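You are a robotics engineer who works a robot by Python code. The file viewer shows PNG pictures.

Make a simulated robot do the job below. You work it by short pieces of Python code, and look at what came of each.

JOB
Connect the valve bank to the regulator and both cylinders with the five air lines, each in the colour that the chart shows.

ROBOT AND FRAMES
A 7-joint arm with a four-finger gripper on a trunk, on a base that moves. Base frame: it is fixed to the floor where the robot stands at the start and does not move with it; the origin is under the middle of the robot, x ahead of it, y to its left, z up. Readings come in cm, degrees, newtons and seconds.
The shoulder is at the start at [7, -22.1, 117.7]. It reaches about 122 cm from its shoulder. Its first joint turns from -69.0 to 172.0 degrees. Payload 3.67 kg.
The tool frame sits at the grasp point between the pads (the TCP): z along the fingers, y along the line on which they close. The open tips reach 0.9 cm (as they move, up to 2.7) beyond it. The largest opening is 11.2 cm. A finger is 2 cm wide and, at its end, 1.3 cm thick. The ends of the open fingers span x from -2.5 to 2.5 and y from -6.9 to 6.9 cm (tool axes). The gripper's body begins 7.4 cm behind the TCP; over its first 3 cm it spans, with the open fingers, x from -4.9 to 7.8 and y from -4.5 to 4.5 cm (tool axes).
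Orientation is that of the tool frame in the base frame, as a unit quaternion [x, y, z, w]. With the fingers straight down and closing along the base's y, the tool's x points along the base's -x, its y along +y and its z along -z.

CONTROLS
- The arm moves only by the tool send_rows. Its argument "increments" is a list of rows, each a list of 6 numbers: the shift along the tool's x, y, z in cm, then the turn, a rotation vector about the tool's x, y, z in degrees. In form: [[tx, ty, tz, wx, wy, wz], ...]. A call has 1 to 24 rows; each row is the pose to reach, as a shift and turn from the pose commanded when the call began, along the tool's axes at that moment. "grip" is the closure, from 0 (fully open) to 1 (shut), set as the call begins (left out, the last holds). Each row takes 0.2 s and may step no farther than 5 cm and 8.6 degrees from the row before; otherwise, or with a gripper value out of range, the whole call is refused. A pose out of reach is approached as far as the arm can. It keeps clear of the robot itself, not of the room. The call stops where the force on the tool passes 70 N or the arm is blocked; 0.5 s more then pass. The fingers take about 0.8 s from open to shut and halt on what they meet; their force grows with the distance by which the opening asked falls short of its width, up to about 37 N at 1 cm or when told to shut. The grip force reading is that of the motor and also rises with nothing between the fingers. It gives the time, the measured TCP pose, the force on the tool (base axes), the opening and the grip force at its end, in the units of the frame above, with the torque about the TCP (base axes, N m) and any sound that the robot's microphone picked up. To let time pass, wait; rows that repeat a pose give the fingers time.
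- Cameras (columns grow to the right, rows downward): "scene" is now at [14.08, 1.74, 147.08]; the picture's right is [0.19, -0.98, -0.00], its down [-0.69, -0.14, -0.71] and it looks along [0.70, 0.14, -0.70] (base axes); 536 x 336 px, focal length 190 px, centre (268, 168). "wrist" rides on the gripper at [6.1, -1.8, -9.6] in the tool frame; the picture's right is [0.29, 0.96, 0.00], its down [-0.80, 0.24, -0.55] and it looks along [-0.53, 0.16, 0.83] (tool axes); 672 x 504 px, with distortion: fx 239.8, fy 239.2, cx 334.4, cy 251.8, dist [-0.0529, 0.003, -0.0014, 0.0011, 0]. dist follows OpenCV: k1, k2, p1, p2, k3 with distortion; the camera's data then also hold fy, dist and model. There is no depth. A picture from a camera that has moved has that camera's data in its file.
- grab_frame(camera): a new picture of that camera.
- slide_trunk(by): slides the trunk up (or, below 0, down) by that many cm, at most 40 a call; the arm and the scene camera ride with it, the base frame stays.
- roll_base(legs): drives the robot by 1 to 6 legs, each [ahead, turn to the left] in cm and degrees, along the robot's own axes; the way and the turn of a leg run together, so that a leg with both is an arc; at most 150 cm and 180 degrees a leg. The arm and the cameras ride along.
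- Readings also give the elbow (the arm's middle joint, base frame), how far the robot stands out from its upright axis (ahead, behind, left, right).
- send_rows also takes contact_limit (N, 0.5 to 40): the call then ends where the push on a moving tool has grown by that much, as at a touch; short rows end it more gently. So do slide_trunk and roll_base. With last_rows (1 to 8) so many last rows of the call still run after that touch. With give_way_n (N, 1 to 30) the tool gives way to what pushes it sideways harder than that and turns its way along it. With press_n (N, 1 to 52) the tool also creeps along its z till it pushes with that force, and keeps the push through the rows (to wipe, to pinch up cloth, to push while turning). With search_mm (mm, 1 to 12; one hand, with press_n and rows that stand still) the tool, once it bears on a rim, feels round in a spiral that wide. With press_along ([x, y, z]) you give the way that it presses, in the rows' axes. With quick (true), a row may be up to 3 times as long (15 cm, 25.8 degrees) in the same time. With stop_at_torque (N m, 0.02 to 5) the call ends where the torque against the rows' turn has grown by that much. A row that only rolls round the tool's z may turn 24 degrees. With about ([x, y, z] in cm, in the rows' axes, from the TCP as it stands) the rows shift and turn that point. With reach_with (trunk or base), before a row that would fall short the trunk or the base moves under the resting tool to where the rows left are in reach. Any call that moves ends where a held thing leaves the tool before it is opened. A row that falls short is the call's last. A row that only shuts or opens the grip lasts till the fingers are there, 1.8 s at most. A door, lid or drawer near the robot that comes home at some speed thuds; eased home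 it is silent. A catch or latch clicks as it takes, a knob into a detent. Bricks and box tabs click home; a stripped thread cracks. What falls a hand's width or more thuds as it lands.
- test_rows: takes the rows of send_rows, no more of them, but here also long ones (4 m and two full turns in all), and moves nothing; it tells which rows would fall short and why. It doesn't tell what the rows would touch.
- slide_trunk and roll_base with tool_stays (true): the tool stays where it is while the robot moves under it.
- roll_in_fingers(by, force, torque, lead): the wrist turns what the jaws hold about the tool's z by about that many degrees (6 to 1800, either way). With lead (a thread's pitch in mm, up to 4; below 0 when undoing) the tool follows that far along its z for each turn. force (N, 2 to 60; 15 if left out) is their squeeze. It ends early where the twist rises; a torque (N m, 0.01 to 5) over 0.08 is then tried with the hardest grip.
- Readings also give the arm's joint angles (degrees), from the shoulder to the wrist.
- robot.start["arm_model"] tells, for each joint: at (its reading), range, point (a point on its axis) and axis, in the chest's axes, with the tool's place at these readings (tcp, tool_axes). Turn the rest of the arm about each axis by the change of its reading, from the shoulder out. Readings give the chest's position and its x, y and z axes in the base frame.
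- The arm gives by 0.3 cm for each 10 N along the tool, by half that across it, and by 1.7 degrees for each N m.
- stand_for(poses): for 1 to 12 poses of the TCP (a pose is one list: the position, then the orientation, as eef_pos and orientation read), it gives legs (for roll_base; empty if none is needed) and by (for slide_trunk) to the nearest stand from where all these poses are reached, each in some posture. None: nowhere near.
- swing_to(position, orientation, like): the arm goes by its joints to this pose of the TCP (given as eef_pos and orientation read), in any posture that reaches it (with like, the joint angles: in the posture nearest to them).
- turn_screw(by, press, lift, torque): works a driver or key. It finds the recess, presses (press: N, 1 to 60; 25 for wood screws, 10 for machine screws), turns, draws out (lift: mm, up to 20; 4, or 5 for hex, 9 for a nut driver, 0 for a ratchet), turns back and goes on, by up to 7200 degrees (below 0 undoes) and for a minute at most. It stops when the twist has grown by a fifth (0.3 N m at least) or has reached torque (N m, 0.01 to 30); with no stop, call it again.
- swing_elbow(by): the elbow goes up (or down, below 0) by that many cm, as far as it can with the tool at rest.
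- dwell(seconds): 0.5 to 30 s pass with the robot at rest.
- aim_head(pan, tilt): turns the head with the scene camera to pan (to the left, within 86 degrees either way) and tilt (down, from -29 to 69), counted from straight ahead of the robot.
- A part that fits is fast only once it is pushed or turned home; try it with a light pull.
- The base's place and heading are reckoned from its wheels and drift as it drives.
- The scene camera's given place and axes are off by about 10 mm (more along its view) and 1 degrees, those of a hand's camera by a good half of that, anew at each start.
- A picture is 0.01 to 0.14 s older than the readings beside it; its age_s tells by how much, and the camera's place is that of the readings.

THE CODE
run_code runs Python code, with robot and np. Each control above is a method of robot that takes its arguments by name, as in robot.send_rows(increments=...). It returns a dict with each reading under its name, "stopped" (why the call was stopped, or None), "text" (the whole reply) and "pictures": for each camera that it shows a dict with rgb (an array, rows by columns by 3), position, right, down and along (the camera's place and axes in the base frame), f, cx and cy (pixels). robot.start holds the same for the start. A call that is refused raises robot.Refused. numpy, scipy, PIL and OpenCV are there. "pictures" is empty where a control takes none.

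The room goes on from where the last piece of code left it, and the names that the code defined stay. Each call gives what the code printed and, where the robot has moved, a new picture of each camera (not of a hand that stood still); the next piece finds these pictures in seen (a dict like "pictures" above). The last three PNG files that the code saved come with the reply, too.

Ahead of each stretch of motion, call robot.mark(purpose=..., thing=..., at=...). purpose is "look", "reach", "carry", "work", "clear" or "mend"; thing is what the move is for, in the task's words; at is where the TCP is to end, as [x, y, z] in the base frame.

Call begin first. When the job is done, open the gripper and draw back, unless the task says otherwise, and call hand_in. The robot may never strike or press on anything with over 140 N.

Request:
begin()

```text
The code runs in /workdir/runs/start0.
clock: 0.0
eef_pos: [69.35, -19.88, 119.63]
orientation: [-0.001, 1.0, 0.0, 0.0]
wrist_force: [-0.6, 0.0, -0.1]
torque: [-0.03, -0.01, 0.01]
finger_gap: 11.2
gripper_force: 0.0
joint angles: [160.6, 2.0, 4.3, 104.8, -4.0, -56.0, 5.6]
elbow: [27.58, -23.53, 165.54]
trunk travel left (down, up): [-62.5, 21.5]
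robot x, y, heading: [0.05, -0.12, -0.0]
stands out: [75.0, 28.0, 30.0, 30.0]
chest position: [0.07, -0.1, 117.69]
chest axes: [[1.0, 0.0, -0.0002], [0.0, 1.0, 0.0003], [0.0002, -0.0003, 1.0]]
head pan, tilt: [11.1, 44.6]
at 0 s; pictures: scene, wrist
```

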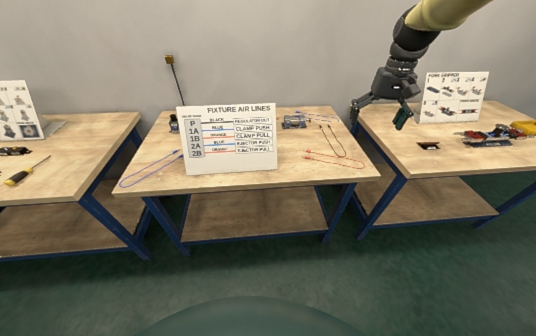

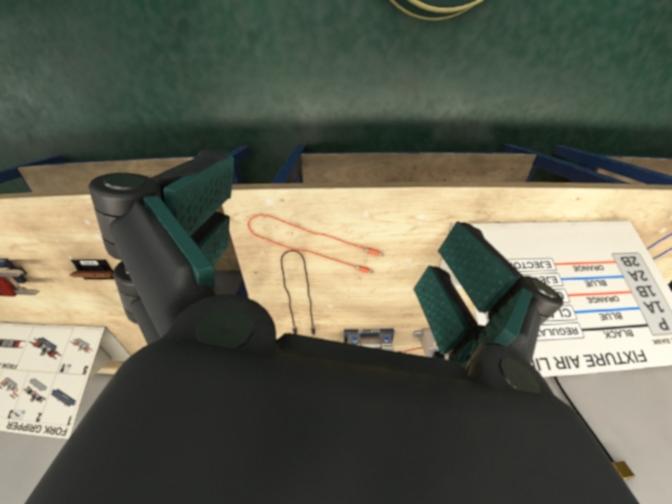

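```python
from PIL import Image
import cv2
print(robot.start.keys())
for k,v in robot.start.items():
    if k not in('pictures','text'): print(k,v)
for n,p in robot.start['pictures'].items():
    print(n,{k:v for k,v in p.items() if k!='rgb'})
def save(img,name,box=None,s=1):
    im=Image.fromarray(img)
    if box: im=im.crop(box)
    im=im.resize((int(im.width*s),int(im.height*s)),Image.BICUBIC)
    im.save(name)
save(robot.start['pictures']['scene']['rgb'],'a.png',(100,80,400,220),5)
save(robot.start['pictures']['wrist']['rgb'],'b.png',(200,150,672,420),3)
```

```text
dict_keys(['stopped', 'text', 'clock', 'eef_pos', 'orientation', 'wrist_force', 'torque', 'finger_gap', 'gripper_force', 'joint angles', 'elbow', 'trunk travel left (down, up)', 'robot x, y, heading', 'stands out', 'chest position', 'chest axes', 'head pan, tilt', 'pictures', 'arm_model'])
stopped None
clock 0.0
eef_pos [69.35, -19.88, 119.63]
orientation [-0.001, 1.0, 0.0, 0.0]
wrist_force [-0.6, 0.0, -0.1]
torque [-0.03, -0.01, 0.01]
finger_gap 11.2
gripper_force 0.0
joint angles [160.6, 2.0, 4.3, 104.8, -4.0, -56.0, 5.6]
elbow [27.58, -23.53, 165.54]
trunk travel left (down, up) [-62.5, 21.5]
robot x, y, heading [0.05, -0.12, -0.0]
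stands out [75.0, 28.0, 30.0, 30.0]
chest position [0.07, -0.1, 117.69]
chest axes [[1.0, 0.0, -0.0002], [0.0, 1.0, 0.0003], [0.0002, -0.0003, 1.0]]
head pan, tilt [11.1, 44.6]
arm_model {'at': [160.63, 1.98, 4.27, 104.83, -3.96, -56.04, 5.6], 'range': [[-66.0, 170.0], [-23.0, 147.0], [-147.0, 147.0], [2.0, 144.0], [-164.0, 164.0], [-115.0, 115.0], [-172.0, 172.0]], 'point': [[6.98, -13.58, 0.01], [6.98, -22.12, 0.02], [12.15, -22.65, 14.73], [27.65, -23.63, 47.85], [42.38, -22.44, 42.29], [69.33, -19.81, 24.06], [69.33, -19.81, 18.56]], 'axis': [[0.0, -1.0, 0.0003], [0.9435, -0.0001, -0.3314], [0.3312, -0.0344, 0.9429], [-0.0588, 0.9966, 0.057], [0.8255, 0.0807, -0.5586], [0.0975, -0.9952, 0.0003], [0.0002, -0.0003, -1.0]], 'slides': [False, False, False, False, False, False, False], 'tcp': [69.33, -19.82, 1.91], 'tool_axes': [[-1.0, 0.0001, -0.0002], [0.0001, 1.0, -0.0003], [0.0002, -0.0003, -1.0]]}
scene {'position': array([ 14.08,   1.74, 147.08]), 'right': array([ 1.926e-01, -9.813e-01, -3.000e-04]), 'down': array([-0.6894, -0.1351, -0.7117]), 'along': array([ 0.6983,  0.1373, -0.7025]), 'f': 190.0, 'cx': 268.0, 'cy': 168.0, 'age_s': 0.113}
wrist {'position': array([ 63.28, -21.58, 129.2 ]), 'right': array([-2.888e-01,  9.574e-01,  7.000e-04]), 'down': array([0.7968, 0.2399, 0.5546]), 'along': array([ 0.5308,  0.1608, -0.8321]), 'f': 239.8, 'cx': 334.4, 'cy': 251.8, 'fy': 239.2, 'dist': array([-0.0529,  0.003 , -0.0014,  0.0011,  0.    ]), 'model': 'radial', 'age_s': 0.1}
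at 0 s; pictures: a.png, b.png
```

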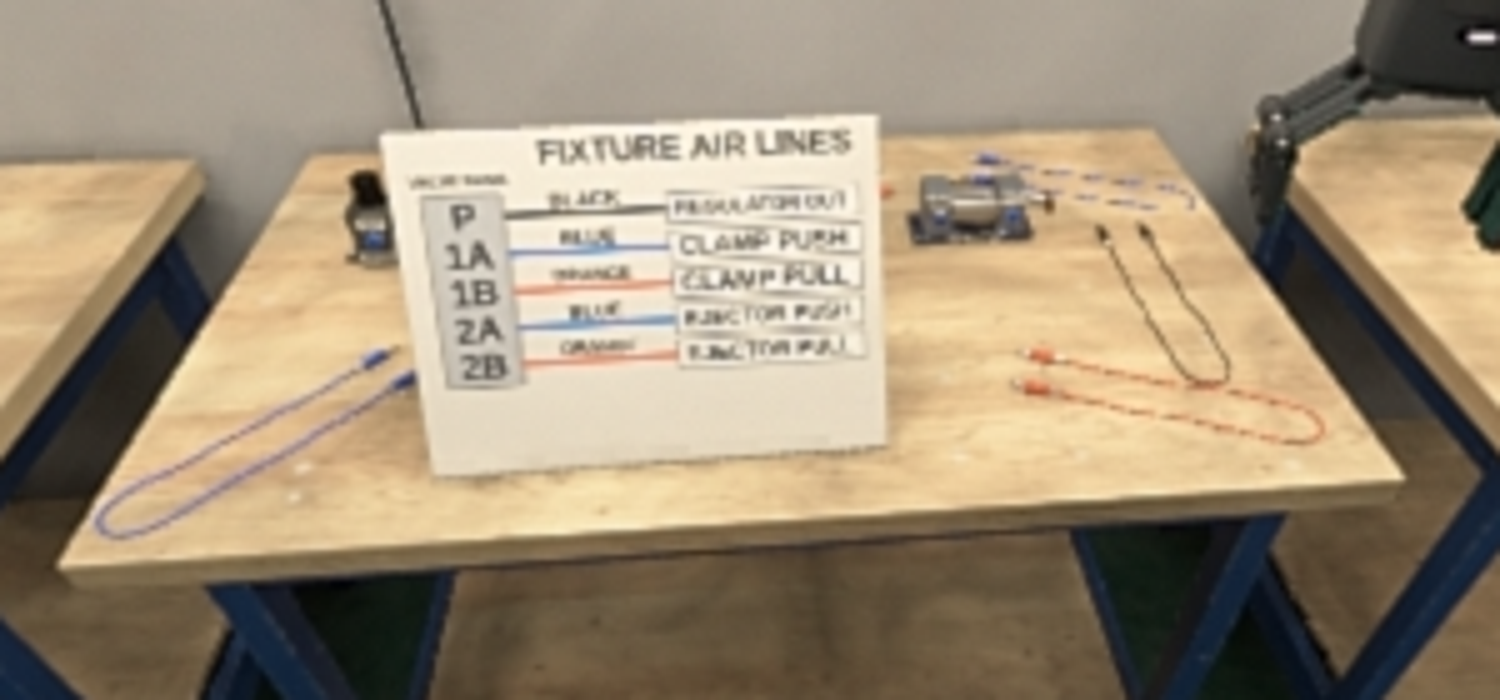

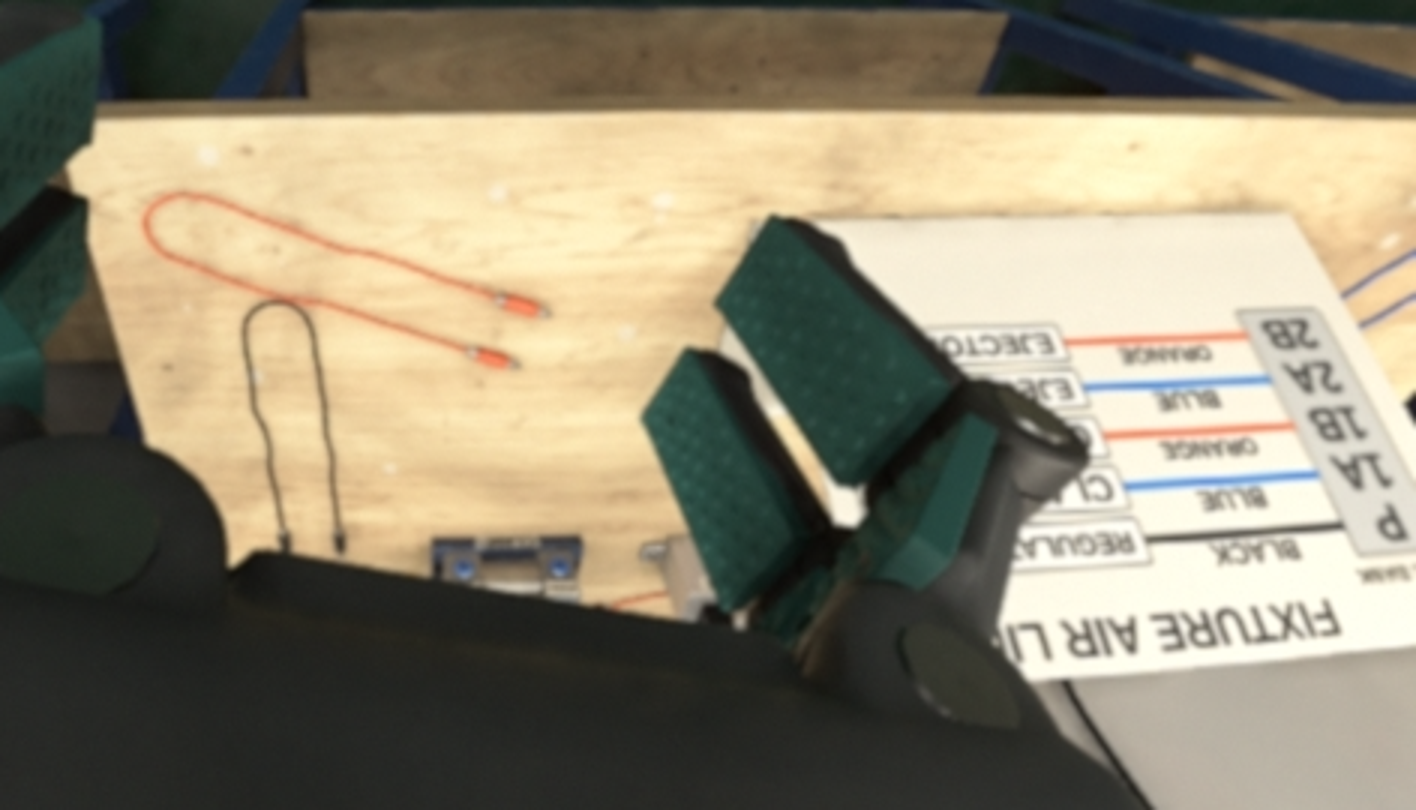

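```python
from scipy.spatial.transform import Rotation as Rot
np.set_printoptions(precision=2,suppress=True,linewidth=160)
def ray(p,u,v):
    if 'dist' in p and p.get('dist') is not None:
        K=np.array([[p['f'],0,p['cx']],[0,p['fy'],p['cy']],[0,0,1]])
        x,y=cv2.undistortPointsIter(np.array([[[u,v]]],float),K,np.array(p['dist']),None,None,(3,50,1e-9))[0,0]
    else: x,y=(u-p['cx'])/p['f'],(v-p['cy'])/p['f']
    d=x*p['right']+y*p['down']+p['along']
    return np.array(p['position'],float),d/np.linalg.norm(d)
def onz(p,u,v,z):
    o,d=ray(p,u,v); return o+d*(z-o[2])/d[2]
def tri(*obs):
    A=np.zeros((3,3));b=np.zeros(3);R=[]
    for p,u,v in obs:
        o,d=ray(p,u,v);M=np.eye(3)-np.outer(d,d);A+=M;b+=M@o;R.append((o,M))
    x=np.linalg.solve(A,b)
    return x,np.array([np.linalg.norm(M@(x-o)) for o,M in R])
def proj(p,X):
    X=np.atleast_2d(np.array(X,float))-p['position']
    c=np.stack([X@p['right'],X@p['down'],X@p['along']],1)
    if 'dist' in p and p.get('dist') is not None:
        K=np.array([[p['f'],0,p['cx']],[0,p['fy'],p['cy']],[0,0,1]])
        return cv2.projectPoints(c,np.zeros(3),np.zeros(3),K,np.array(p['dist']))[0][:,0]
    return np.stack([c[:,0]/c[:,2]*p['f']+p['cx'],c[:,1]/c[:,2]*p['f']+p['cy']],1)
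S0=robot.start['pictures']['scene'];W0=robot.start['pictures']['wrist']
def a(u,v): return (S0,100+u/5-.5,80+v/5-.5)
def b(u,v): return (W0,200+u/3-.5,150+v/3-.5)
for n,x,y in [('o1',a(1030,387),b(520,307)),('o2',a(1042,355),b(492,358)),('k1',a(1102,233),b(340,542)),('k2',a(1145,230),b(284,542)),('oloop',a(1322,425),b(146,225)),('chartBL',a(433,475),b(1287,213)),('port1',a(940,216),b(563,566)),('port2',a(1013,215),b(465,568))]:
    print(n,*tri(x,y))
```

```text
o1 [91.49 -3.22 81.02] [0.18 0.18]
o2 [96.29 -4.02 81.83] [0.02 0.02]
k1 [123.71 -10.39  81.09] [0.25 0.25]
k2 [125.9  -15.88  80.79] [0.2 0.2]
oloop [ 93.81 -33.46  79.  ] [0.12 0.12]
chartBL [65.25 49.78 83.56] [0.51 0.51]
port1 [114.52   9.6   86.52] [0.08 0.08]
port2 [118.33   1.09  85.59] [0.26 0.26]
at 0 s; pictures: none, as the robot has not moved
```

```python
Z=80.5
for n,x in [('FL',a(62,568)),('FR',a(1403,478)),('BR',a(1152,130)),('BL',a(313,157)),('chartBL',a(433,475)),('chartBR',a(886,443)),('reg',a(372,262)),('cylL',a(910,243)),('cylR',a(1032,237)),('blue1',a(375,359)),('blue2',a(403,380)),('blueloop',a(100,520)),('blue3',a(988,160)),('blue4',a(983,175)),('bloop',a(1190,200)),('or',a(885,190)),('leftbench',a(200,170)),('rightbench',a(1290,175))]:
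    print(n,onz(*x,Z))
for n,x in [('edge',b(100,118)),('edge',b(1400,118)),('edge',b(700,112)),('chartBL',b(1287,213)),('chartBR',b(790,220))]:
    print(n,onz(*x,Z))
for z in (100,105,110,115):
    print(z,onz(*a(383,133),z),onz(*a(878,117),z))
print(robot.start['text'])
```

```text
FL [51.62 79.14 80.5 ]
FR [ 85.85 -39.04  80.5 ]
BR [154.47 -17.87  80.5 ]
BL [122.87 100.54  80.5 ]
chartBL [68.29 52.65 80.5 ]
chartBR [81.03 10.48 80.5 ]
reg [100.24  77.93  80.5 ]
cylL [117.22  13.29  80.5 ]
cylR [121.59  -1.81  80.5 ]
blue1 [83.19 67.52 80.5 ]
blue2 [80.56 62.7  80.5 ]
blueloop [57.12 79.96 80.5 ]
blue3 [140.59   5.43  80.5 ]
blue4 [136.18   5.75  80.5 ]
bloop [134.82 -22.18  80.5 ]
or [129.53  18.51  80.5 ]
leftbench [116.43 113.97  80.5 ]
rightbench [144.41 -36.29  80.5 ]
edge [ 85.27 -37.2   80.5 ]
edge [55.98 55.64 80.5 ]
edge [72.8   2.78 80.5 ]
chartBL [65.11 53.69 80.5 ]
chartBR [78.24 13.68 80.5 ]
100 [ 97.11  67.38 100.  ] [110.74  16.82 100.  ]
105 [ 88.29  60.41 105.  ] [100.48  15.22 105.  ]
110 [ 79.47  53.44 110.  ] [ 90.21  13.62 110.  ]
115 [ 70.66  46.47 115.  ] [ 79.95  12.02 115.  ]
clock: 0.0
eef_pos: [69.35, -19.88, 119.63]
orientation: [-0.001, 1.0, 0.0, 0.0]
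wrist_force: [-0.6, 0.0, -0.1]
torque: [-0.03, -0.01, 0.01]
finger_gap: 11.2
gripper_force: 0.0
joint angles: [160.6, 2.0, 4.3, 104.8, -4.0, -56.0, 5.6]
elbow: [27.58, -23.53, 165.54]
trunk travel left (down, up): [-62.5, 21.5]
robot x, y, heading: [0.05, -0.12, -0.0]
stands out: [75.0, 28.0, 30.0, 30.0]
chest position: [0.07, -0.1, 117.69]
chest axes: [[1.0, 0.0, -0.0002], [0.0, 1.0, 0.0003], [0.0002, -0.0003, 1.0]]
head pan, tilt: [11.1, 44.6]
at 0 s; pictures: none, as the robot has not moved
```

```python
th=np.radians(16.1);E1=np.array([np.cos(th),np.sin(th),0]);E2=np.array([-np.sin(th),np.cos(th),0]);O=np.array([68.7,20.05,0]);EZ=np.array([0,0,1.])
def B(u,v,z): return O+u*E1+v*E2+z*EZ
def toB(X):
    X=np.array(X)-O; return np.stack([X@E1,X@E2,X@EZ],-1)
def Rdown(yaw):  # fingers down, tool -x points along yaw (base deg)
    return Rot.from_euler('z',yaw,degrees=True)*Rot.from_quat([0,1,0,0])
print(toB(onz(S0,187,255,0)),toB(onz(S0,326,243,0)))
print(toB(onz(*b(690,570),86)),toB(onz(*b(650,550),85)))
def pose(u,v,z,yaw): return list(B(u,v,z))+list(Rdown(yaw+16.1).as_quat())
P=[pose(40,47,86,0),pose(40,-28,86,0),pose(40,5,86,0),pose(65,-36,82,90),pose(45,-50,82,0),pose(15,-30,82,80),pose(26,42,82,-40)]
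print(robot.stand_for(poses=[[float(x) for x in p] for p in P])['text'])
save(S0['rgb'],'a.png',(270,100,330,140),16)
```

```text
[ 3.33 53.49  0.  ] [  3.18 -53.53   0.  ]
[42.7  -9.92 86.  ] [ 40.87 -13.99  85.  ]
legs: [[0.0, 31.0], [43.73, 0.0], [0.0, -1.0]]
by: 0.0
at 0 s; pictures: scene, wrist, a.png
```

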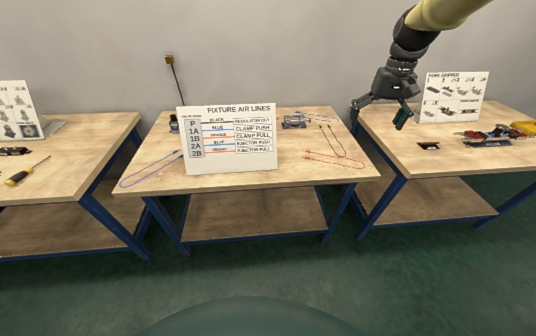

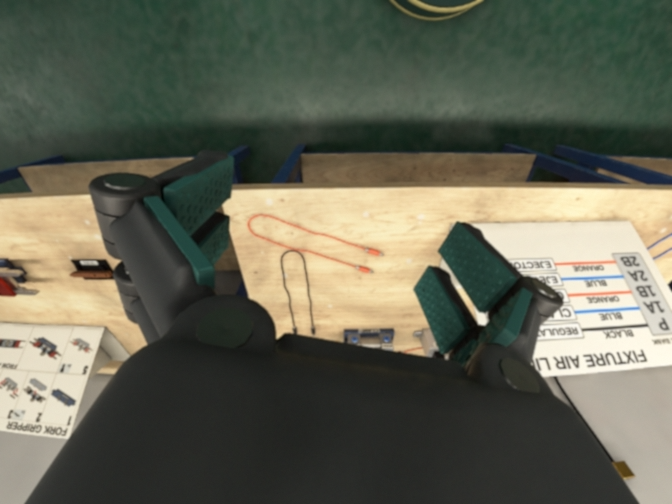

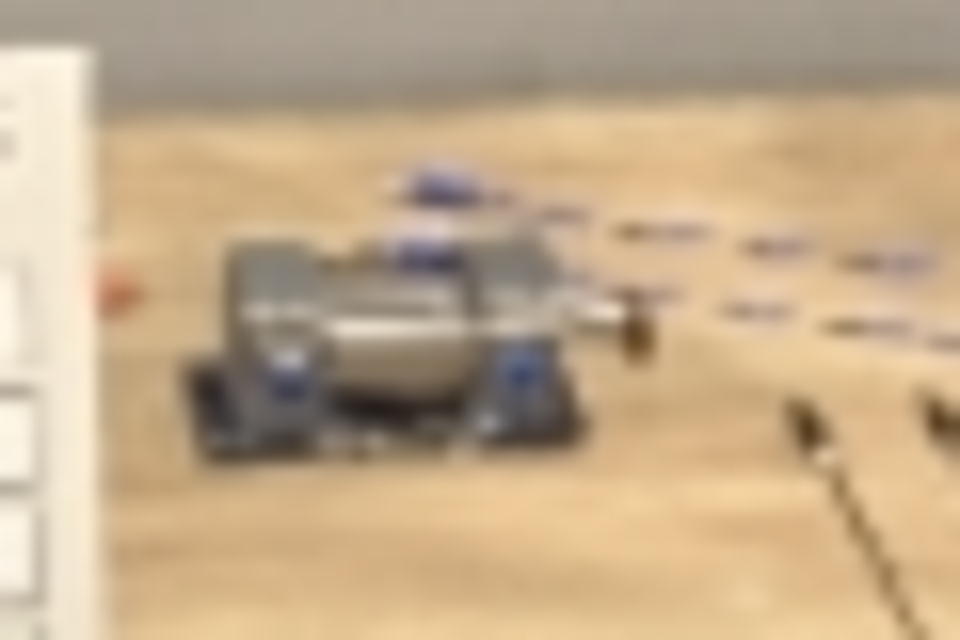

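```python
AM=robot.start['arm_model']
q0=np.array(AM['at']);PT=np.array(AM['point']);AX=np.array(AM['axis']);AX/=np.linalg.norm(AX,axis=1)[:,None];RNG=np.array(AM['range'])
T0=np.eye(4);T0[:3,:3]=Rot.from_matrix(np.array(AM['tool_axes']).T).as_matrix();T0[:3,3]=AM['tcp']
def fk(q,chest=np.eye(4)):
    T=chest.copy();pts=[];axs=[]
    for i in range(7):
        pts.append(T[:3,:3]@PT[i]+T[:3,3]);axs.append(T[:3,:3]@AX[i])
        R=Rot.from_rotvec(AX[i]*np.radians(q[i]-q0[i])).as_matrix()
        M=np.eye(4);M[:3,:3]=R;M[:3,3]=PT[i]-R@PT[i];T=T@M
    return T@T0,np.array(pts),np.array(axs)
def chestT(x,y,h,z):
    T=np.eye(4);T[:3,:3]=Rot.from_euler('z',h,degrees=True).as_matrix();T[:3,3]=[x,y,z];return T
def ik(p,R,chest,qi,n=150):
    q=np.array(qi,float)
    for k in range(n):
        T,pts,axs=fk(q,chest)
        e=np.r_[(p-T[:3,3])/30,(R*Rot.from_matrix(T[:3,:3]).inv()).as_rotvec()]
        if np.linalg.norm(e)<1e-4: break
        J=np.r_[np.cross(axs,T[:3,3]-pts).T/30,axs.T]
        dq=np.degrees(J.T@np.linalg.solve(J@J.T+0.003*np.eye(6),e))
        dq*=min(1,10/np.abs(dq).max())
        q=np.clip(q+dq,RNG[:,0],RNG[:,1])
    return q,np.linalg.norm(e),pts
print(np.linalg.norm(PT[3]-PT[1]),np.linalg.norm(PT[5]-PT[3]))
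for (x,y,h,z) in [(37.5,22.5,30,117.7),(37.5,22.5,30,132),(35.5,17,45,132),(35.5,17,45,139)]:
    print('stand',x,y,h,z,toB([x,y,0]))
    for p in P:
        q,e,pts=ik(np.array(p[:3]),Rot.from_quat(p[3:]),chestT(x,y,h,z),q0)
        print(toB(p[:3]),q.round(0),round(e,3),'elbow',toB(pts[3]),'wrist',toB(pts[5]))
```

```text
52.12713209068767 48.143316254699364
stand 37.5 22.5 30 117.7 [-29.3   11.01   0.  ]
[40. 47. 86.] [125. -23.  20.  82.  -6. -41.  48.] 0.0 elbow [ 17.13  21.84 142.23] wrist [ 40.01  47.   108.15]
[ 40. -28.  86.] [141.  27. -21. 113. -16. -22.  -5.] 0.0 elbow [ 19.04 -25.2  151.4 ] wrist [ 40.   -28.   108.15]
[40.  5. 86.] [135.   0.  -0. 116.  -0. -20.  14.] 0.0 elbow [ 20.91   0.31 152.1 ] wrist [ 40.     5.   108.15]
[ 65. -36.  82.] [117.  45.  12.  67. -39. -52. -87.] 0.0 elbow [ 25.29 -35.71 131.38] wrist [ 65.   -36.   104.15]
[ 45. -50.  82.] [138.  45. -25.  90. -21. -34. -18.] 0.0 elbow [ 17.14 -39.57 142.01] wrist [ 45.   -50.   104.15]
[ 15. -30.  82.] [140.  24. -39. 140. -61.  11. -49.] 0.0 elbow [ 19.5  -23.58 151.65] wrist [ 15.   -30.   104.15]
[26. 42. 82.] [131. -23.  27. 103. -16. -25. 103.] 0.0 elbow [ 14.29  21.52 146.12] wrist [ 26.02  42.   104.16]
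stand 37.5 22.5 30 132 [-29.3   11.01   0.  ]
[40. 47. 86.] [111. -23.  18.  76. -16. -35.  55.] 0.0 elbow [ 21.87  22.9  145.67] wrist [ 40.01  47.   108.15]
[ 40. -28.  86.] [125.  30. -16. 108. -15. -12.  -5.] 0.0 elbow [ 26.67 -25.9  154.36] wrist [ 40.   -28.   108.15]
[40.  5. 86.] [120.   0.  -0. 110.  -0. -10.  14.] 0.0 elbow [ 28.39   2.17 154.79] wrist [ 40.     5.   108.15]
[ 65. -36.  82.] [100.  44.  19.  58. -37. -46. -90.] 0.0 elbow [ 28.27 -34.08 135.22] wrist [ 64.99 -36.   104.15]
[ 45. -50.  82.] [120.  50. -14.  83. -21. -27. -18.] 0.0 elbow [ 21.69 -40.86 145.27] wrist [ 45.   -50.   104.15]
[ 15. -30.  82.] [112.  20. -32. 132. -50.  29. -50.] 0.0 elbow [ 31.99 -16.87 147.24] wrist [ 15.   -30.   104.15]
[26. 42. 82.] [114. -23.  24.  96. -39. -21. 121.] 0.003 elbow [ 20.88  22.97 148.11] wrist [ 26.07  41.96 104.17]
stand 35.5 17 45 132 [-32.74   6.28   0.  ]
[40. 47. 86.] [111. -20.   0.  76.  12. -34.  38.] 0.0 elbow [ 16.9   28.28 146.01] wrist [ 40.    47.   108.15]
[ 40. -28.  86.] [132.  41. -27. 110. -16. -10.  -4.] 0.0 elbow [ 27.97 -26.23 154.73] wrist [ 40.   -28.   108.15]
[40.  5. 86.] [121.  12.  -7. 111.   0.  -9.  15.] 0.0 elbow [ 29.3    2.21 155.01] wrist [ 40.     5.   108.15]
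[ 65. -36.  82.] [107.  59.  12.  62. -39. -45. -87.] 0.0 elbow [ 29.19 -35.44 136.33] wrist [ 64.99 -36.   104.15]
[ 45. -50.  82.] [135.  62. -32.  86. -23. -26. -16.] 0.0 elbow [ 22.56 -41.96 145.98] wrist [ 45.   -50.   104.15]
[ 15. -30.  82.] [112.  31. -38. 134. -50.  33. -48.] 0.0 elbow [ 34.07 -15.01 145.74] wrist [ 15.   -30.   104.15]
[26. 42. 82.] [115. -23.   6.  96.  13. -17.  80.] 0.002 elbow [ 13.22  30.02 149.  ] wrist [ 26.05  41.98 104.16]
stand 35.5 17 45 139 [-32.74   6.28   0.  ]
[40. 47. 86.] [104. -20.  -2.  72.  12. -32.  38.] 0.0 elbow [ 18.05  28.99 147.03] wrist [ 40.01  47.   108.15]
[ 40. -28.  86.] [122.  44. -21. 105. -16.  -7.  -3.] 0.0 elbow [ 30.65 -26.44 155.35] wrist [ 40.   -28.   108.15]
[40.  5. 86.] [113.  13.  -6. 107.   0.  -6.  14.] 0.0 elbow [ 31.86   2.89 155.55] wrist [ 40.     5.   108.15]
[ 65. -36.  82.] [ 94.  58.  20.  55. -36. -43. -90.] 0.0 elbow [ 30.28 -33.77 137.43] wrist [ 65.   -36.   104.15]
[ 45. -50.  82.] [122.  66. -20.  81. -24. -24. -16.] 0.0 elbow [ 23.93 -42.38 146.76] wrist [ 45.   -50.   104.15]
[ 15. -30.  82.] [101.  30. -31. 128. -46.  37. -47.] 0.0 elbow [ 35.83 -13.06 144.11] wrist [ 15.   -30.   104.15]
[26. 42. 82.] [107. -23.   4.  91.  10. -15.  82.] 0.005 elbow [ 15.    30.86 149.69] wrist [ 26.13  41.91 104.17]
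at 0 s; pictures: none, as the robot has not moved
```

```python
im=(np.clip((W0['rgb']/255.)**0.6,0,1)*255).astype(np.uint8)
save(im,'a.png',(250,0,672,200),3)
for z in (0,10,20,30):
    print(z,[onz(W0,u,v,z)[:2] for u,v in [(391,2),(410,15),(435,19),(460,14),(484,1)]])
```

```text
0 [array([25.36, -9.64]), array([26.76, -0.72]), array([24.7 ,  9.56]), array([19.92, 18.54]), array([13.  , 25.69])]
10 [array([ 28.3 , -10.56]), array([29.59, -2.34]), array([27.69,  7.15]), array([23.27, 15.44]), array([16.9 , 22.03])]
20 [array([ 31.23, -11.49]), array([32.41, -3.95]), array([30.67,  4.74]), array([26.63, 12.33]), array([20.79, 18.38])]
30 [array([ 34.17, -12.41]), array([35.24, -5.56]), array([33.66,  2.33]), array([29.99,  9.22]), array([24.68, 14.72])]
at 0 s; pictures: a.png
```

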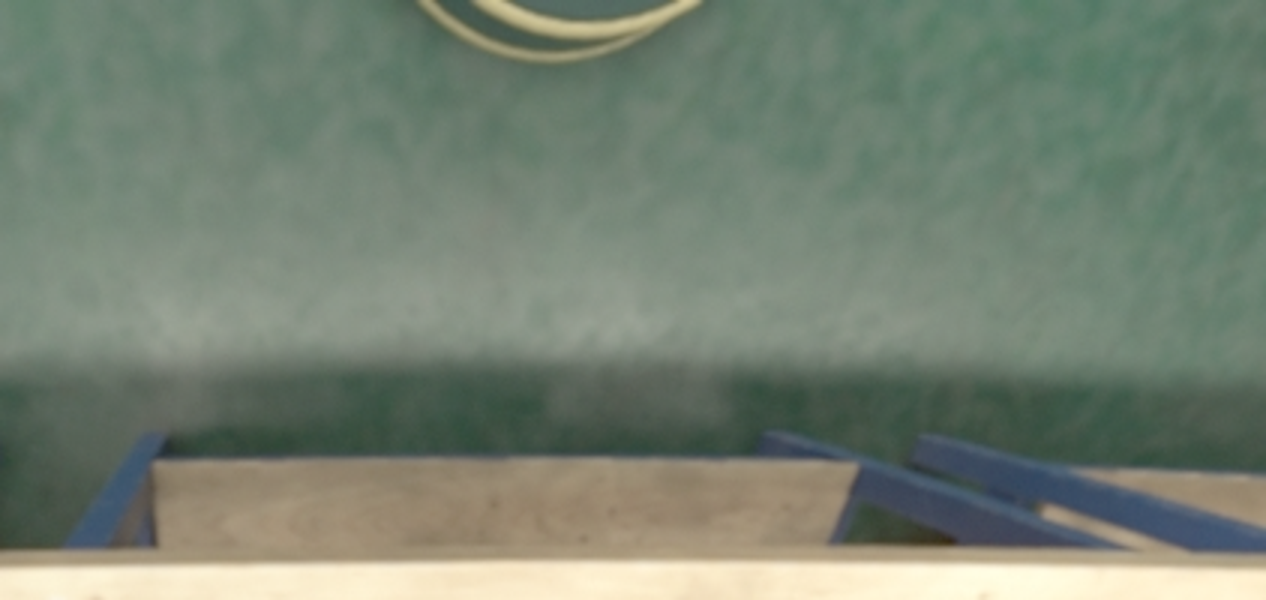

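```python
last=robot.start
def show(r):
    global last
    last=r
    print('t',r['clock'],'stop',r['stopped'],'B',toB(r['eef_pos']),'F',r['wrist_force'],'T',r['torque'],'gap',r['finger_gap'],'gf',r['gripper_force'],'q',r['joint angles'],'elbow',toB(r['elbow']),'chestz',r['chest position'][2])
    ex=[l for l in r['text'].split('\n') if l.split(':')[0] not in robot.start.keys()]
    if ex: print(ex)
    return r
robot.mark(purpose='reach',thing='air lines on the bench',at=[92.,62.,137.6])
r=show(robot.slide_trunk(by=18))
r=show(robot.roll_base(legs=[[40.5,52]]))
print(r['robot x, y, heading'])
r=show(robot.aim_head(pan=-42,tilt=52))
```

```text
t 2.8 stop None B [-10.43 -38.66 137.56] F [0.7, 0.3, 0.0] T [0.02, 0.03, 0.0] gap 11.2 gf 0.0 q [160.6, 2.0, 4.3, 104.8, -4.0, -56.1, 5.6] elbow [-51.33 -30.7  183.69] chestz 135.61
t 6.1 stop None B [ 35.19  31.67 137.57] F [0.3, 0.4, 0.6] T [0.02, 0.03, -0.06] gap 11.2 gf 0.1 q [160.7, 2.0, 4.3, 104.8, -3.9, -56.1, 5.6] elbow [  3.85   4.2  183.44] chestz 135.63
[35.86, 17.52, 52.6]
t 7.7 stop None B [ 35.17  31.68 137.52] F [-0.4, 1.1, 0.0] T [-0.01, -0.08, 0.01] gap 11.2 gf 0.1 q [160.7, 2.0, 4.3, 104.8, -3.9, -56.1, 5.6] elbow [  3.85   4.2  183.44] chestz 135.57
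at 8 s; pictures: scene, wrist
```

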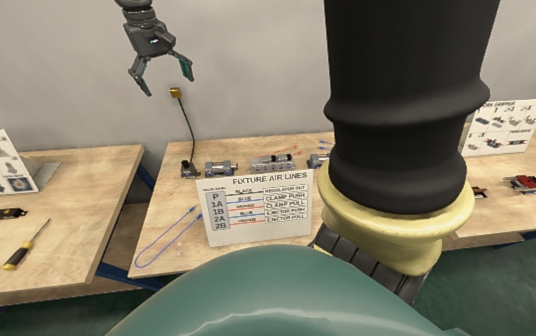

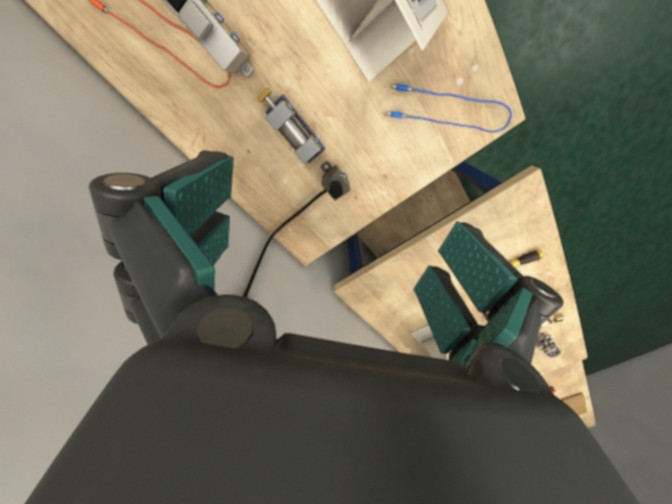

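```python
S1=seen['scene'];W1=seen['wrist']
save(S1['rgb'],'a.png',(160,130,350,210),8)
save(W1['rgb'],'b.png',(40,0,540,220),3)
save(S1['rgb'],'c.png',(125,165,325,275),6)
```

```text
at 8 s; pictures: a.png, b.png, c.png
```

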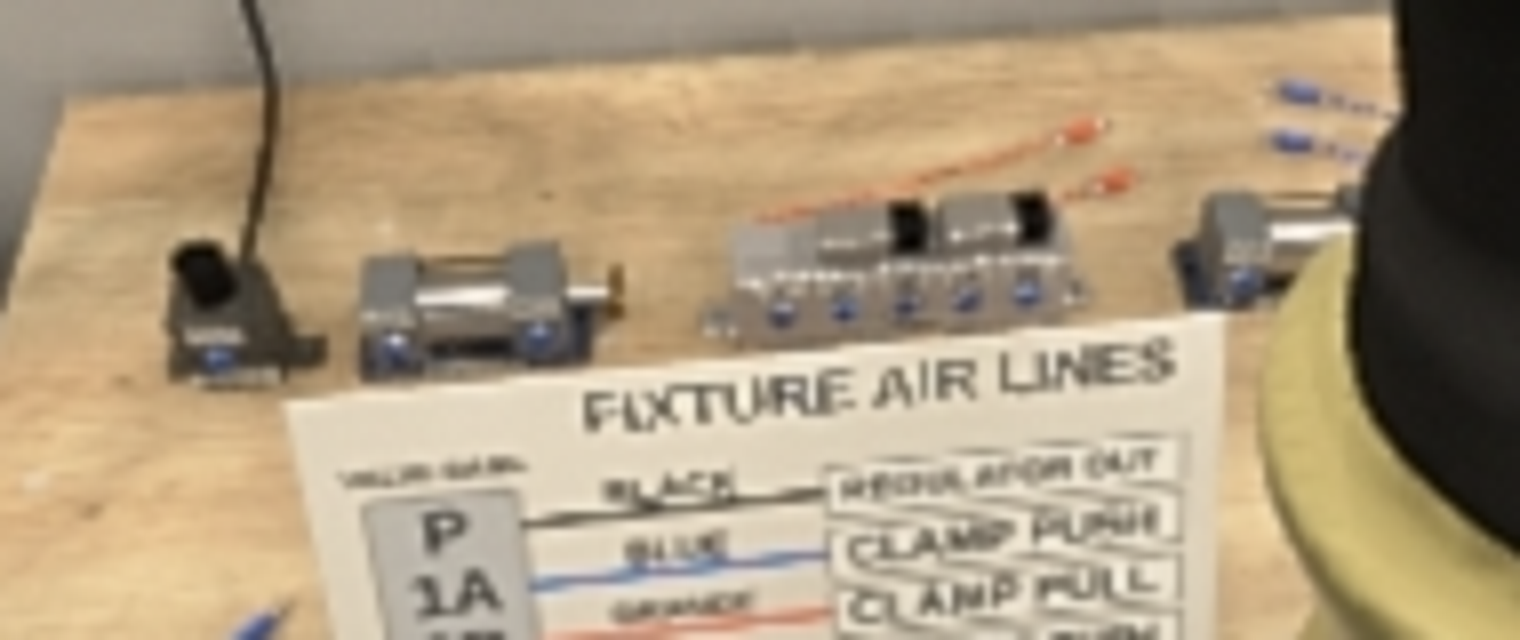

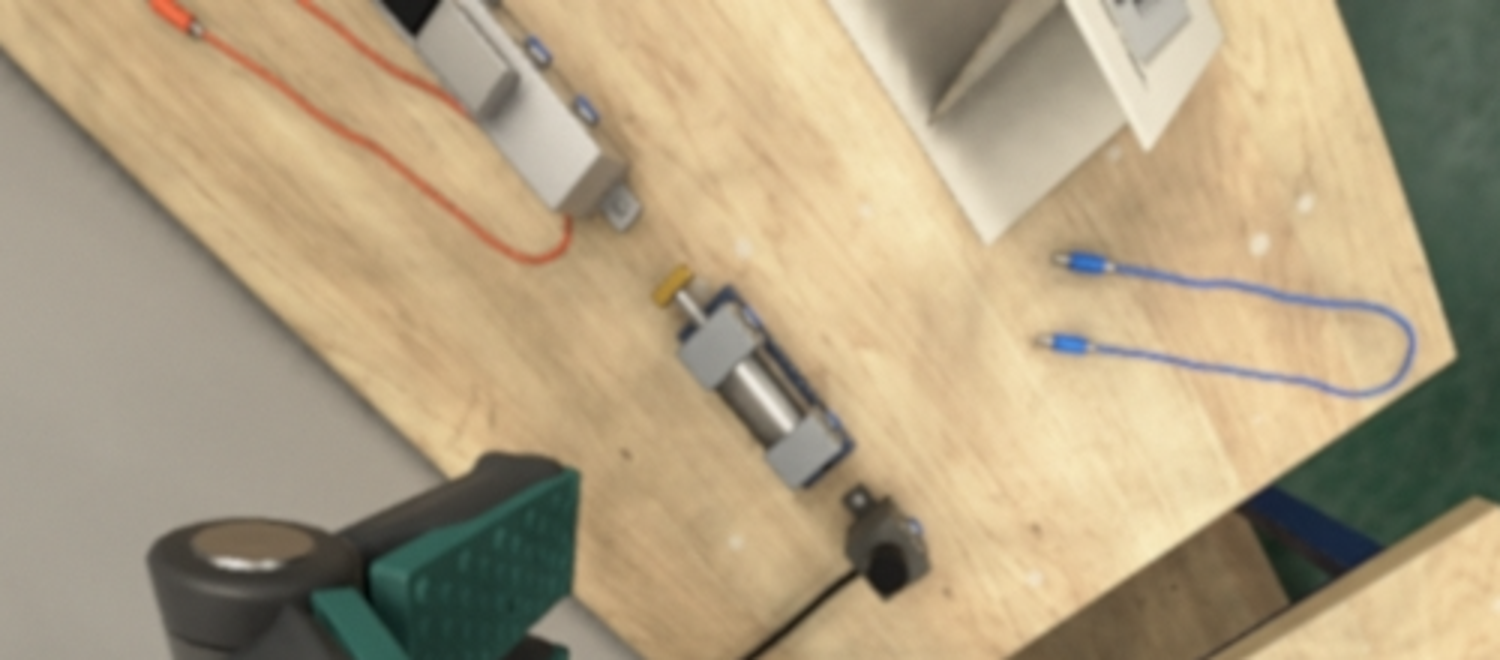

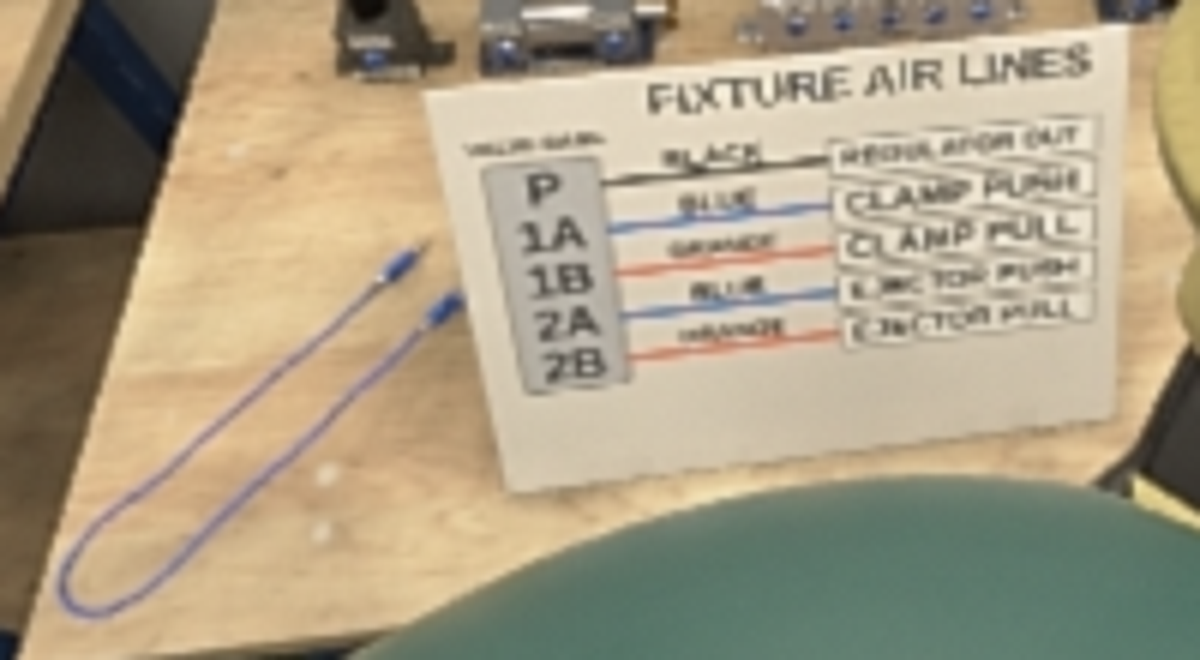

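```python
def a(u,v): return (S1,160+u/8-.5,130+v/8-.5)
def b(u,v): return (W1,40+u/3-.5,0+v/3-.5)
def c(u,v): return (S1,125+u/6-.5,165+v/6-.5)
for n,x,y in [('reg',a(218,358),b(913,527)),('c1a',a(394,346),b(831,420)),('c1b',a(538,335),b(751,316)),('v1',a(782,311),b(587,108)),('v2',a(844,306),b(539,49)),('blue1',c(400,265),b(1068,344)),('blue2',c(447,308),b(1086,263)),('or',a(1080,131),b(171,13)),('chartTL',a(286,403),b(1146,150)),('chartBL',c(507,492),b(1222,40)),('FL',c(5,700),b(1457,356)),('knob',a(200,255),b(888,578))]:
    X,e=tri(x,y);print(n,toB(X),e)
for Z in (80,81):
  print('Z',Z)
  for n,x in [('foot',b(988,244)),('foot2',b(828,0)),('rib',b(932,122)),('or1',a(1080,131)),('or2',a(1112,183)),('bl1',a(1298,94)),('bl2',a(1292,142)),('FL',b(1457,356)),('BL',a(65,98)),('back',a(1380,14)),('orloop',b(550,258)),('blloop',b(1413,340))]:
    print(n,toB(onz(*x,Z)))
for x in [(782,311),(844,306),(905,301),(966,296),(1027,291),(1242,284)]: print(toB(onz(*a(*x),84.5)))
print(toB(onz(*a(1224,312),109)))
```

```text
reg [39.24 42.25 88.23] [0.89 0.89]
c1a [39.44 31.8  87.93] [0.78 0.78]
c1b [39.52 22.94 87.93] [0.8 0.8]
v1 [39.78  7.69 88.25] [0.77 0.77]
v2 [39.91  3.74 88.15] [0.78 0.78]
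blue1 [21.98 38.74 84.87] [0.83 0.83]
blue2 [18.23 34.88 84.72] [0.82 0.82]
or [ 57.94 -15.35  84.26] [1.02 1.02]
chartTL [ 19.5   29.5  109.94] [0.53 0.53]
chartBL [ 4.63 29.15 84.82] [0.98 0.98]
FL [-4.23 59.   82.69] [1.19 1.19]
knob [42.33 42.28 94.27] [0.42 0.42]
Z 80
foot [23.04 29.03 80.  ]
foot2 [23.87 10.36 80.  ]
rib [22.14 20.23 80.  ]
or1 [ 60.96 -15.77  80.  ]
or2 [ 55.34 -17.14  80.  ]
bl1 [ 63.23 -33.62  80.  ]
bl2 [ 58.15 -31.72  80.  ]
FL [-5.16 59.   80.  ]
BL [72.62 62.93 80.  ]
back [ 71.77 -42.95  80.  ]
orloop [50.78  8.77 80.  ]
blloop [-2.31 55.54 80.  ]
Z 81
foot [23.17 28.99 81.  ]
foot2 [23.98 10.61 81.  ]
rib [22.28 20.32 81.  ]
or1 [ 59.99 -15.48  81.  ]
or2 [ 54.45 -16.83  81.  ]
bl1 [ 62.24 -33.11  81.  ]
bl2 [ 57.22 -31.24  81.  ]
FL [-4.61 58.52 81.  ]
BL [71.52 62.28 81.  ]
back [ 70.67 -42.34  81.  ]
orloop [50.49  9.03 81.  ]
blloop [-1.81 55.11 81.  ]
[42.18  8.3  84.5 ]
[42.18  4.18 84.5 ]
[42.19  0.1  84.5 ]
[42.2 -4.  84.5]
[42.21 -8.12 84.5 ]
[ 41.35 -22.59  84.5 ]
[ 20.88 -11.64 109.  ]
at 8 s; pictures: none, as the robot has not moved
```

```python
from scipy.spatial.transform import Slerp
from scipy.interpolate import PchipInterpolator
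for n,x in [('p1 tip',b(1036,342)),('p1',b(1068,344)),('p1 ferr',b(1100,347)),('p2 tip',b(1053,259)),('p2',b(1086,263)),('p2 f',b(1116,267))]:
    print(n,toB(onz(*x,81)))
def cur(r=None):
    r=r or last
    return np.array(r['eef_pos'],float),Rot.from_quat(r['orientation'])
def RB(yaw,pitch=0,roll=0):
    # yaw in bench axes; pitch about tool y, roll about tool x
    return Rdown(yaw+16.1)*Rot.from_euler('y',pitch,degrees=True)*Rot.from_euler('x',roll,degrees=True)
def plan(wps,step=4.0,astep=7.0,start=None,minrows=2):
    p0,R0=start or cur()
    P=[p0]+[np.array(w[0],float) for w in wps];Rs=[R0]+[w[1] for w in wps]
    d=[max(np.linalg.norm(P[i+1]-P[i])/step,np.degrees((Rs[i].inv()*Rs[i+1]).magnitude())/astep,1e-3) for i in range(len(wps))]
    s=np.r_[0,np.cumsum(d)]
    f=PchipInterpolator(s,np.array(P)) if len(wps)>1 else (lambda t:P[0]+np.outer(t/s[-1],P[1]-P[0]))
    sl=Slerp(s,Rot.concatenate(Rs))
    n=max(minrows,int(np.ceil(s[-1]))+1)
    while True:
        w=np.minimum(np.minimum(np.arange(1,n+1),np.arange(n,0,-1))/2.5,1);t=np.clip(np.cumsum(w)/w.sum()*s[-1],0,s[-1])
        pp=f(t);rr=sl(t)
        rows=np.c_[R0.inv().apply(pp-p0),np.degrees((R0.inv()*rr).as_rotvec())]
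        dd=np.diff(np.r_[np.zeros((1,6)),rows],axis=0)
        if np.linalg.norm(dd[:,:3],axis=1).max()<=min(4.9,step*1.2) and np.linalg.norm(dd[:,3:],axis=1).max()<=min(8.4,astep*1.2): break
        n+=1
    return rows,pp,rr
VIEWS=[]
def keep(r,name):
    p,R=cur(r)
    if 'wrist' in r['pictures']:
        VIEWS.append(dict(name=name,p=p,R=R,pic=r['pictures']['wrist'],gap=r['finger_gap'],q=r['joint angles']))
    return len(VIEWS)-1
def go(wps,name='',step=4.0,astep=7.0,minrows=2,**kw):
    rows,pp,rr=plan(wps,step,astep,minrows=minrows)
    assert len(rows)<=24,len(rows)
    r=show(robot.send_rows(increments=rows.round(3).tolist(),**kw))
    p,R=cur(r);print('  rows',len(rows),'err',p-wps[-1][0],np.degrees((wps[-1][1].inv()*R).as_rotvec()),'view',keep(r,name))
    return r
def test(wps,**k):
    rows,pp,rr=plan(wps,**k);print(len(rows),robot.test_rows(increments=rows.round(3).tolist()[-24:])['text'])
VIEWS.append(dict(name='W0',p=cur(robot.start)[0],R=cur(robot.start)[1],pic=W0,gap=11.2))
VIEWS.append(dict(name='W1',p=cur()[0],R=cur()[1],pic=W1,gap=11.2))
test([(B(29,37,112),RB(-15)),(B(22,40,94),RB(-42))])
```

```text
p1 tip [23.71 36.96 81.  ]
p1 [21.69 38.63 81.  ]
p1 ferr [19.69 40.37 81.  ]
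p2 tip [19.67 32.8  81.  ]
p2 [17.74 34.55 81.  ]
p2 f [15.98 36.16 81.  ]
14 every row is in reach
at 8 s; pictures: scene, wrist
```

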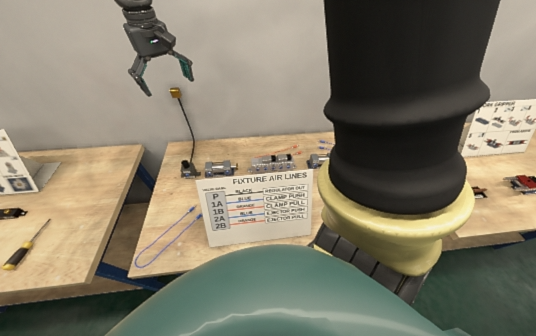

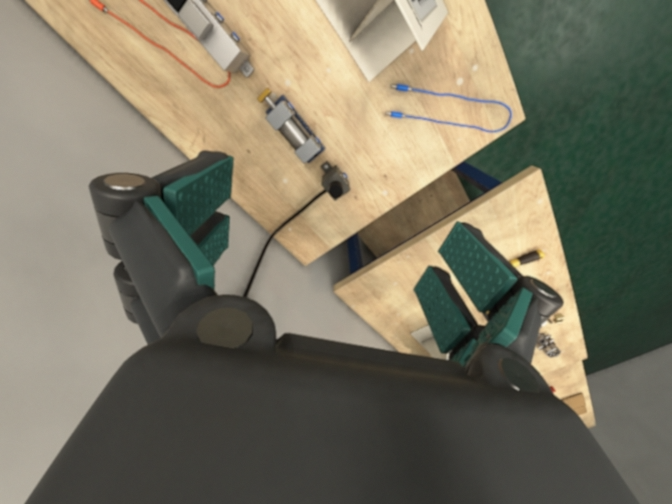

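```python
robot.mark(purpose='reach',thing='left blue air line, outer plug',at=B(21,39.5,83.5).tolist())
r=go([(B(26,41,103),RB(-28))],'down1',grip=0.6)
save(r['pictures']['wrist']['rgb'],'a.png',None,2)
```

```text
t 10.5 stop None B [ 26.04  41.21 103.02] F [0.3, -0.1, 0.1] T [0.0, 0.0, 0.01] gap 4.46 gf 0.0 q [134.5, -17.4, 4.5, 110.2, 21.5, -24.1, 60.2] elbow [  7.53  28.14 167.66] chestz 135.58
["joints allow a turn about the tool's z of: [0.0, -310.0]"]
  rows 11 err [-0.02  0.22  0.02] [ 0.11 -0.01  0.16] view 1
Traceback (most recent call last):
  File "code11", line 3, in <module>
    save(r['pictures']['wrist']['rgb'],'a.png',None,2)
         ~~~~~~~~~~~~~^^^^^^^^^
KeyError: 'wrist'
at 11 s; pictures: scene, wrist
```

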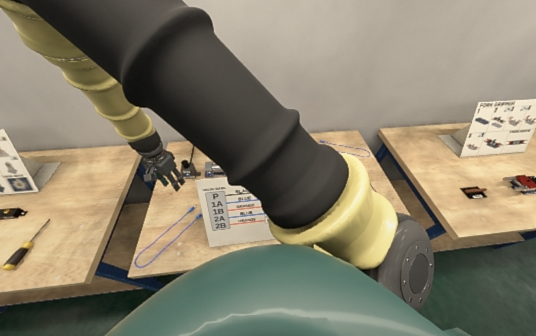

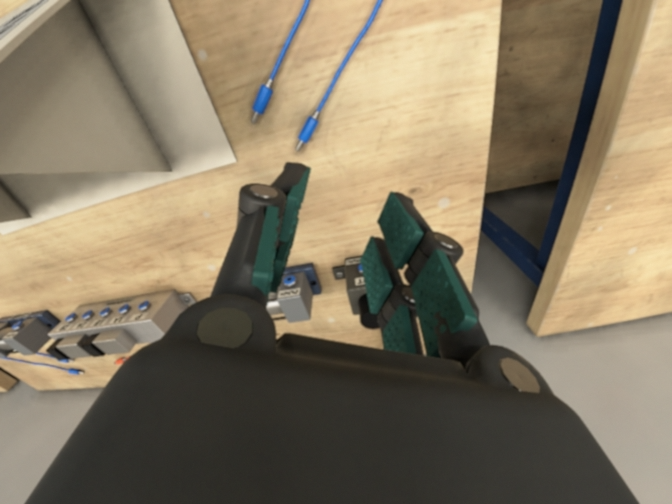

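```python
def keep(r,name):
    g=robot.grab_frame(camera='wrist')
    p,R=cur(g) if 'eef_pos' in g else cur(r)
    VIEWS.append(dict(name=name,p=p,R=R,pic=g['pictures']['wrist'],gap=r['finger_gap'],q=r['joint angles']))
    return len(VIEWS)-1
i=keep(last,'down1');print(i)
W=VIEWS[i]['pic']
def crop(i,box,s,name,flip=False):
    im=Image.fromarray(VIEWS[i]['pic']['rgb']).crop(box);im=im.resize((im.width*s,im.height*s),Image.BICUBIC)
    if flip: im=im.rotate(180)
    im.save(name)
crop(i,(0,270,220,390),7,'a.png',True)
crop(i,(250,240,390,340),9,'b.png',True)
crop(i,(230,60,350,170),9,'c.png')
print({k:v for k,v in W.items() if k!='rgb'})
```

```text
2
{'position': array([ 75.76,  66.27, 112.71]), 'right': array([-0.08,  1.  , -0.01]), 'down': array([0.83, 0.07, 0.55]), 'along': array([ 0.55,  0.04, -0.83]), 'f': 239.8, 'cx': 334.4, 'cy': 251.8, 'fy': 239.2, 'dist': array([-0.05,  0.  , -0.  ,  0.  ,  0.  ]), 'model': 'radial', 'age_s': 0.117}
at 11 s; pictures: a.png, b.png, c.png
```

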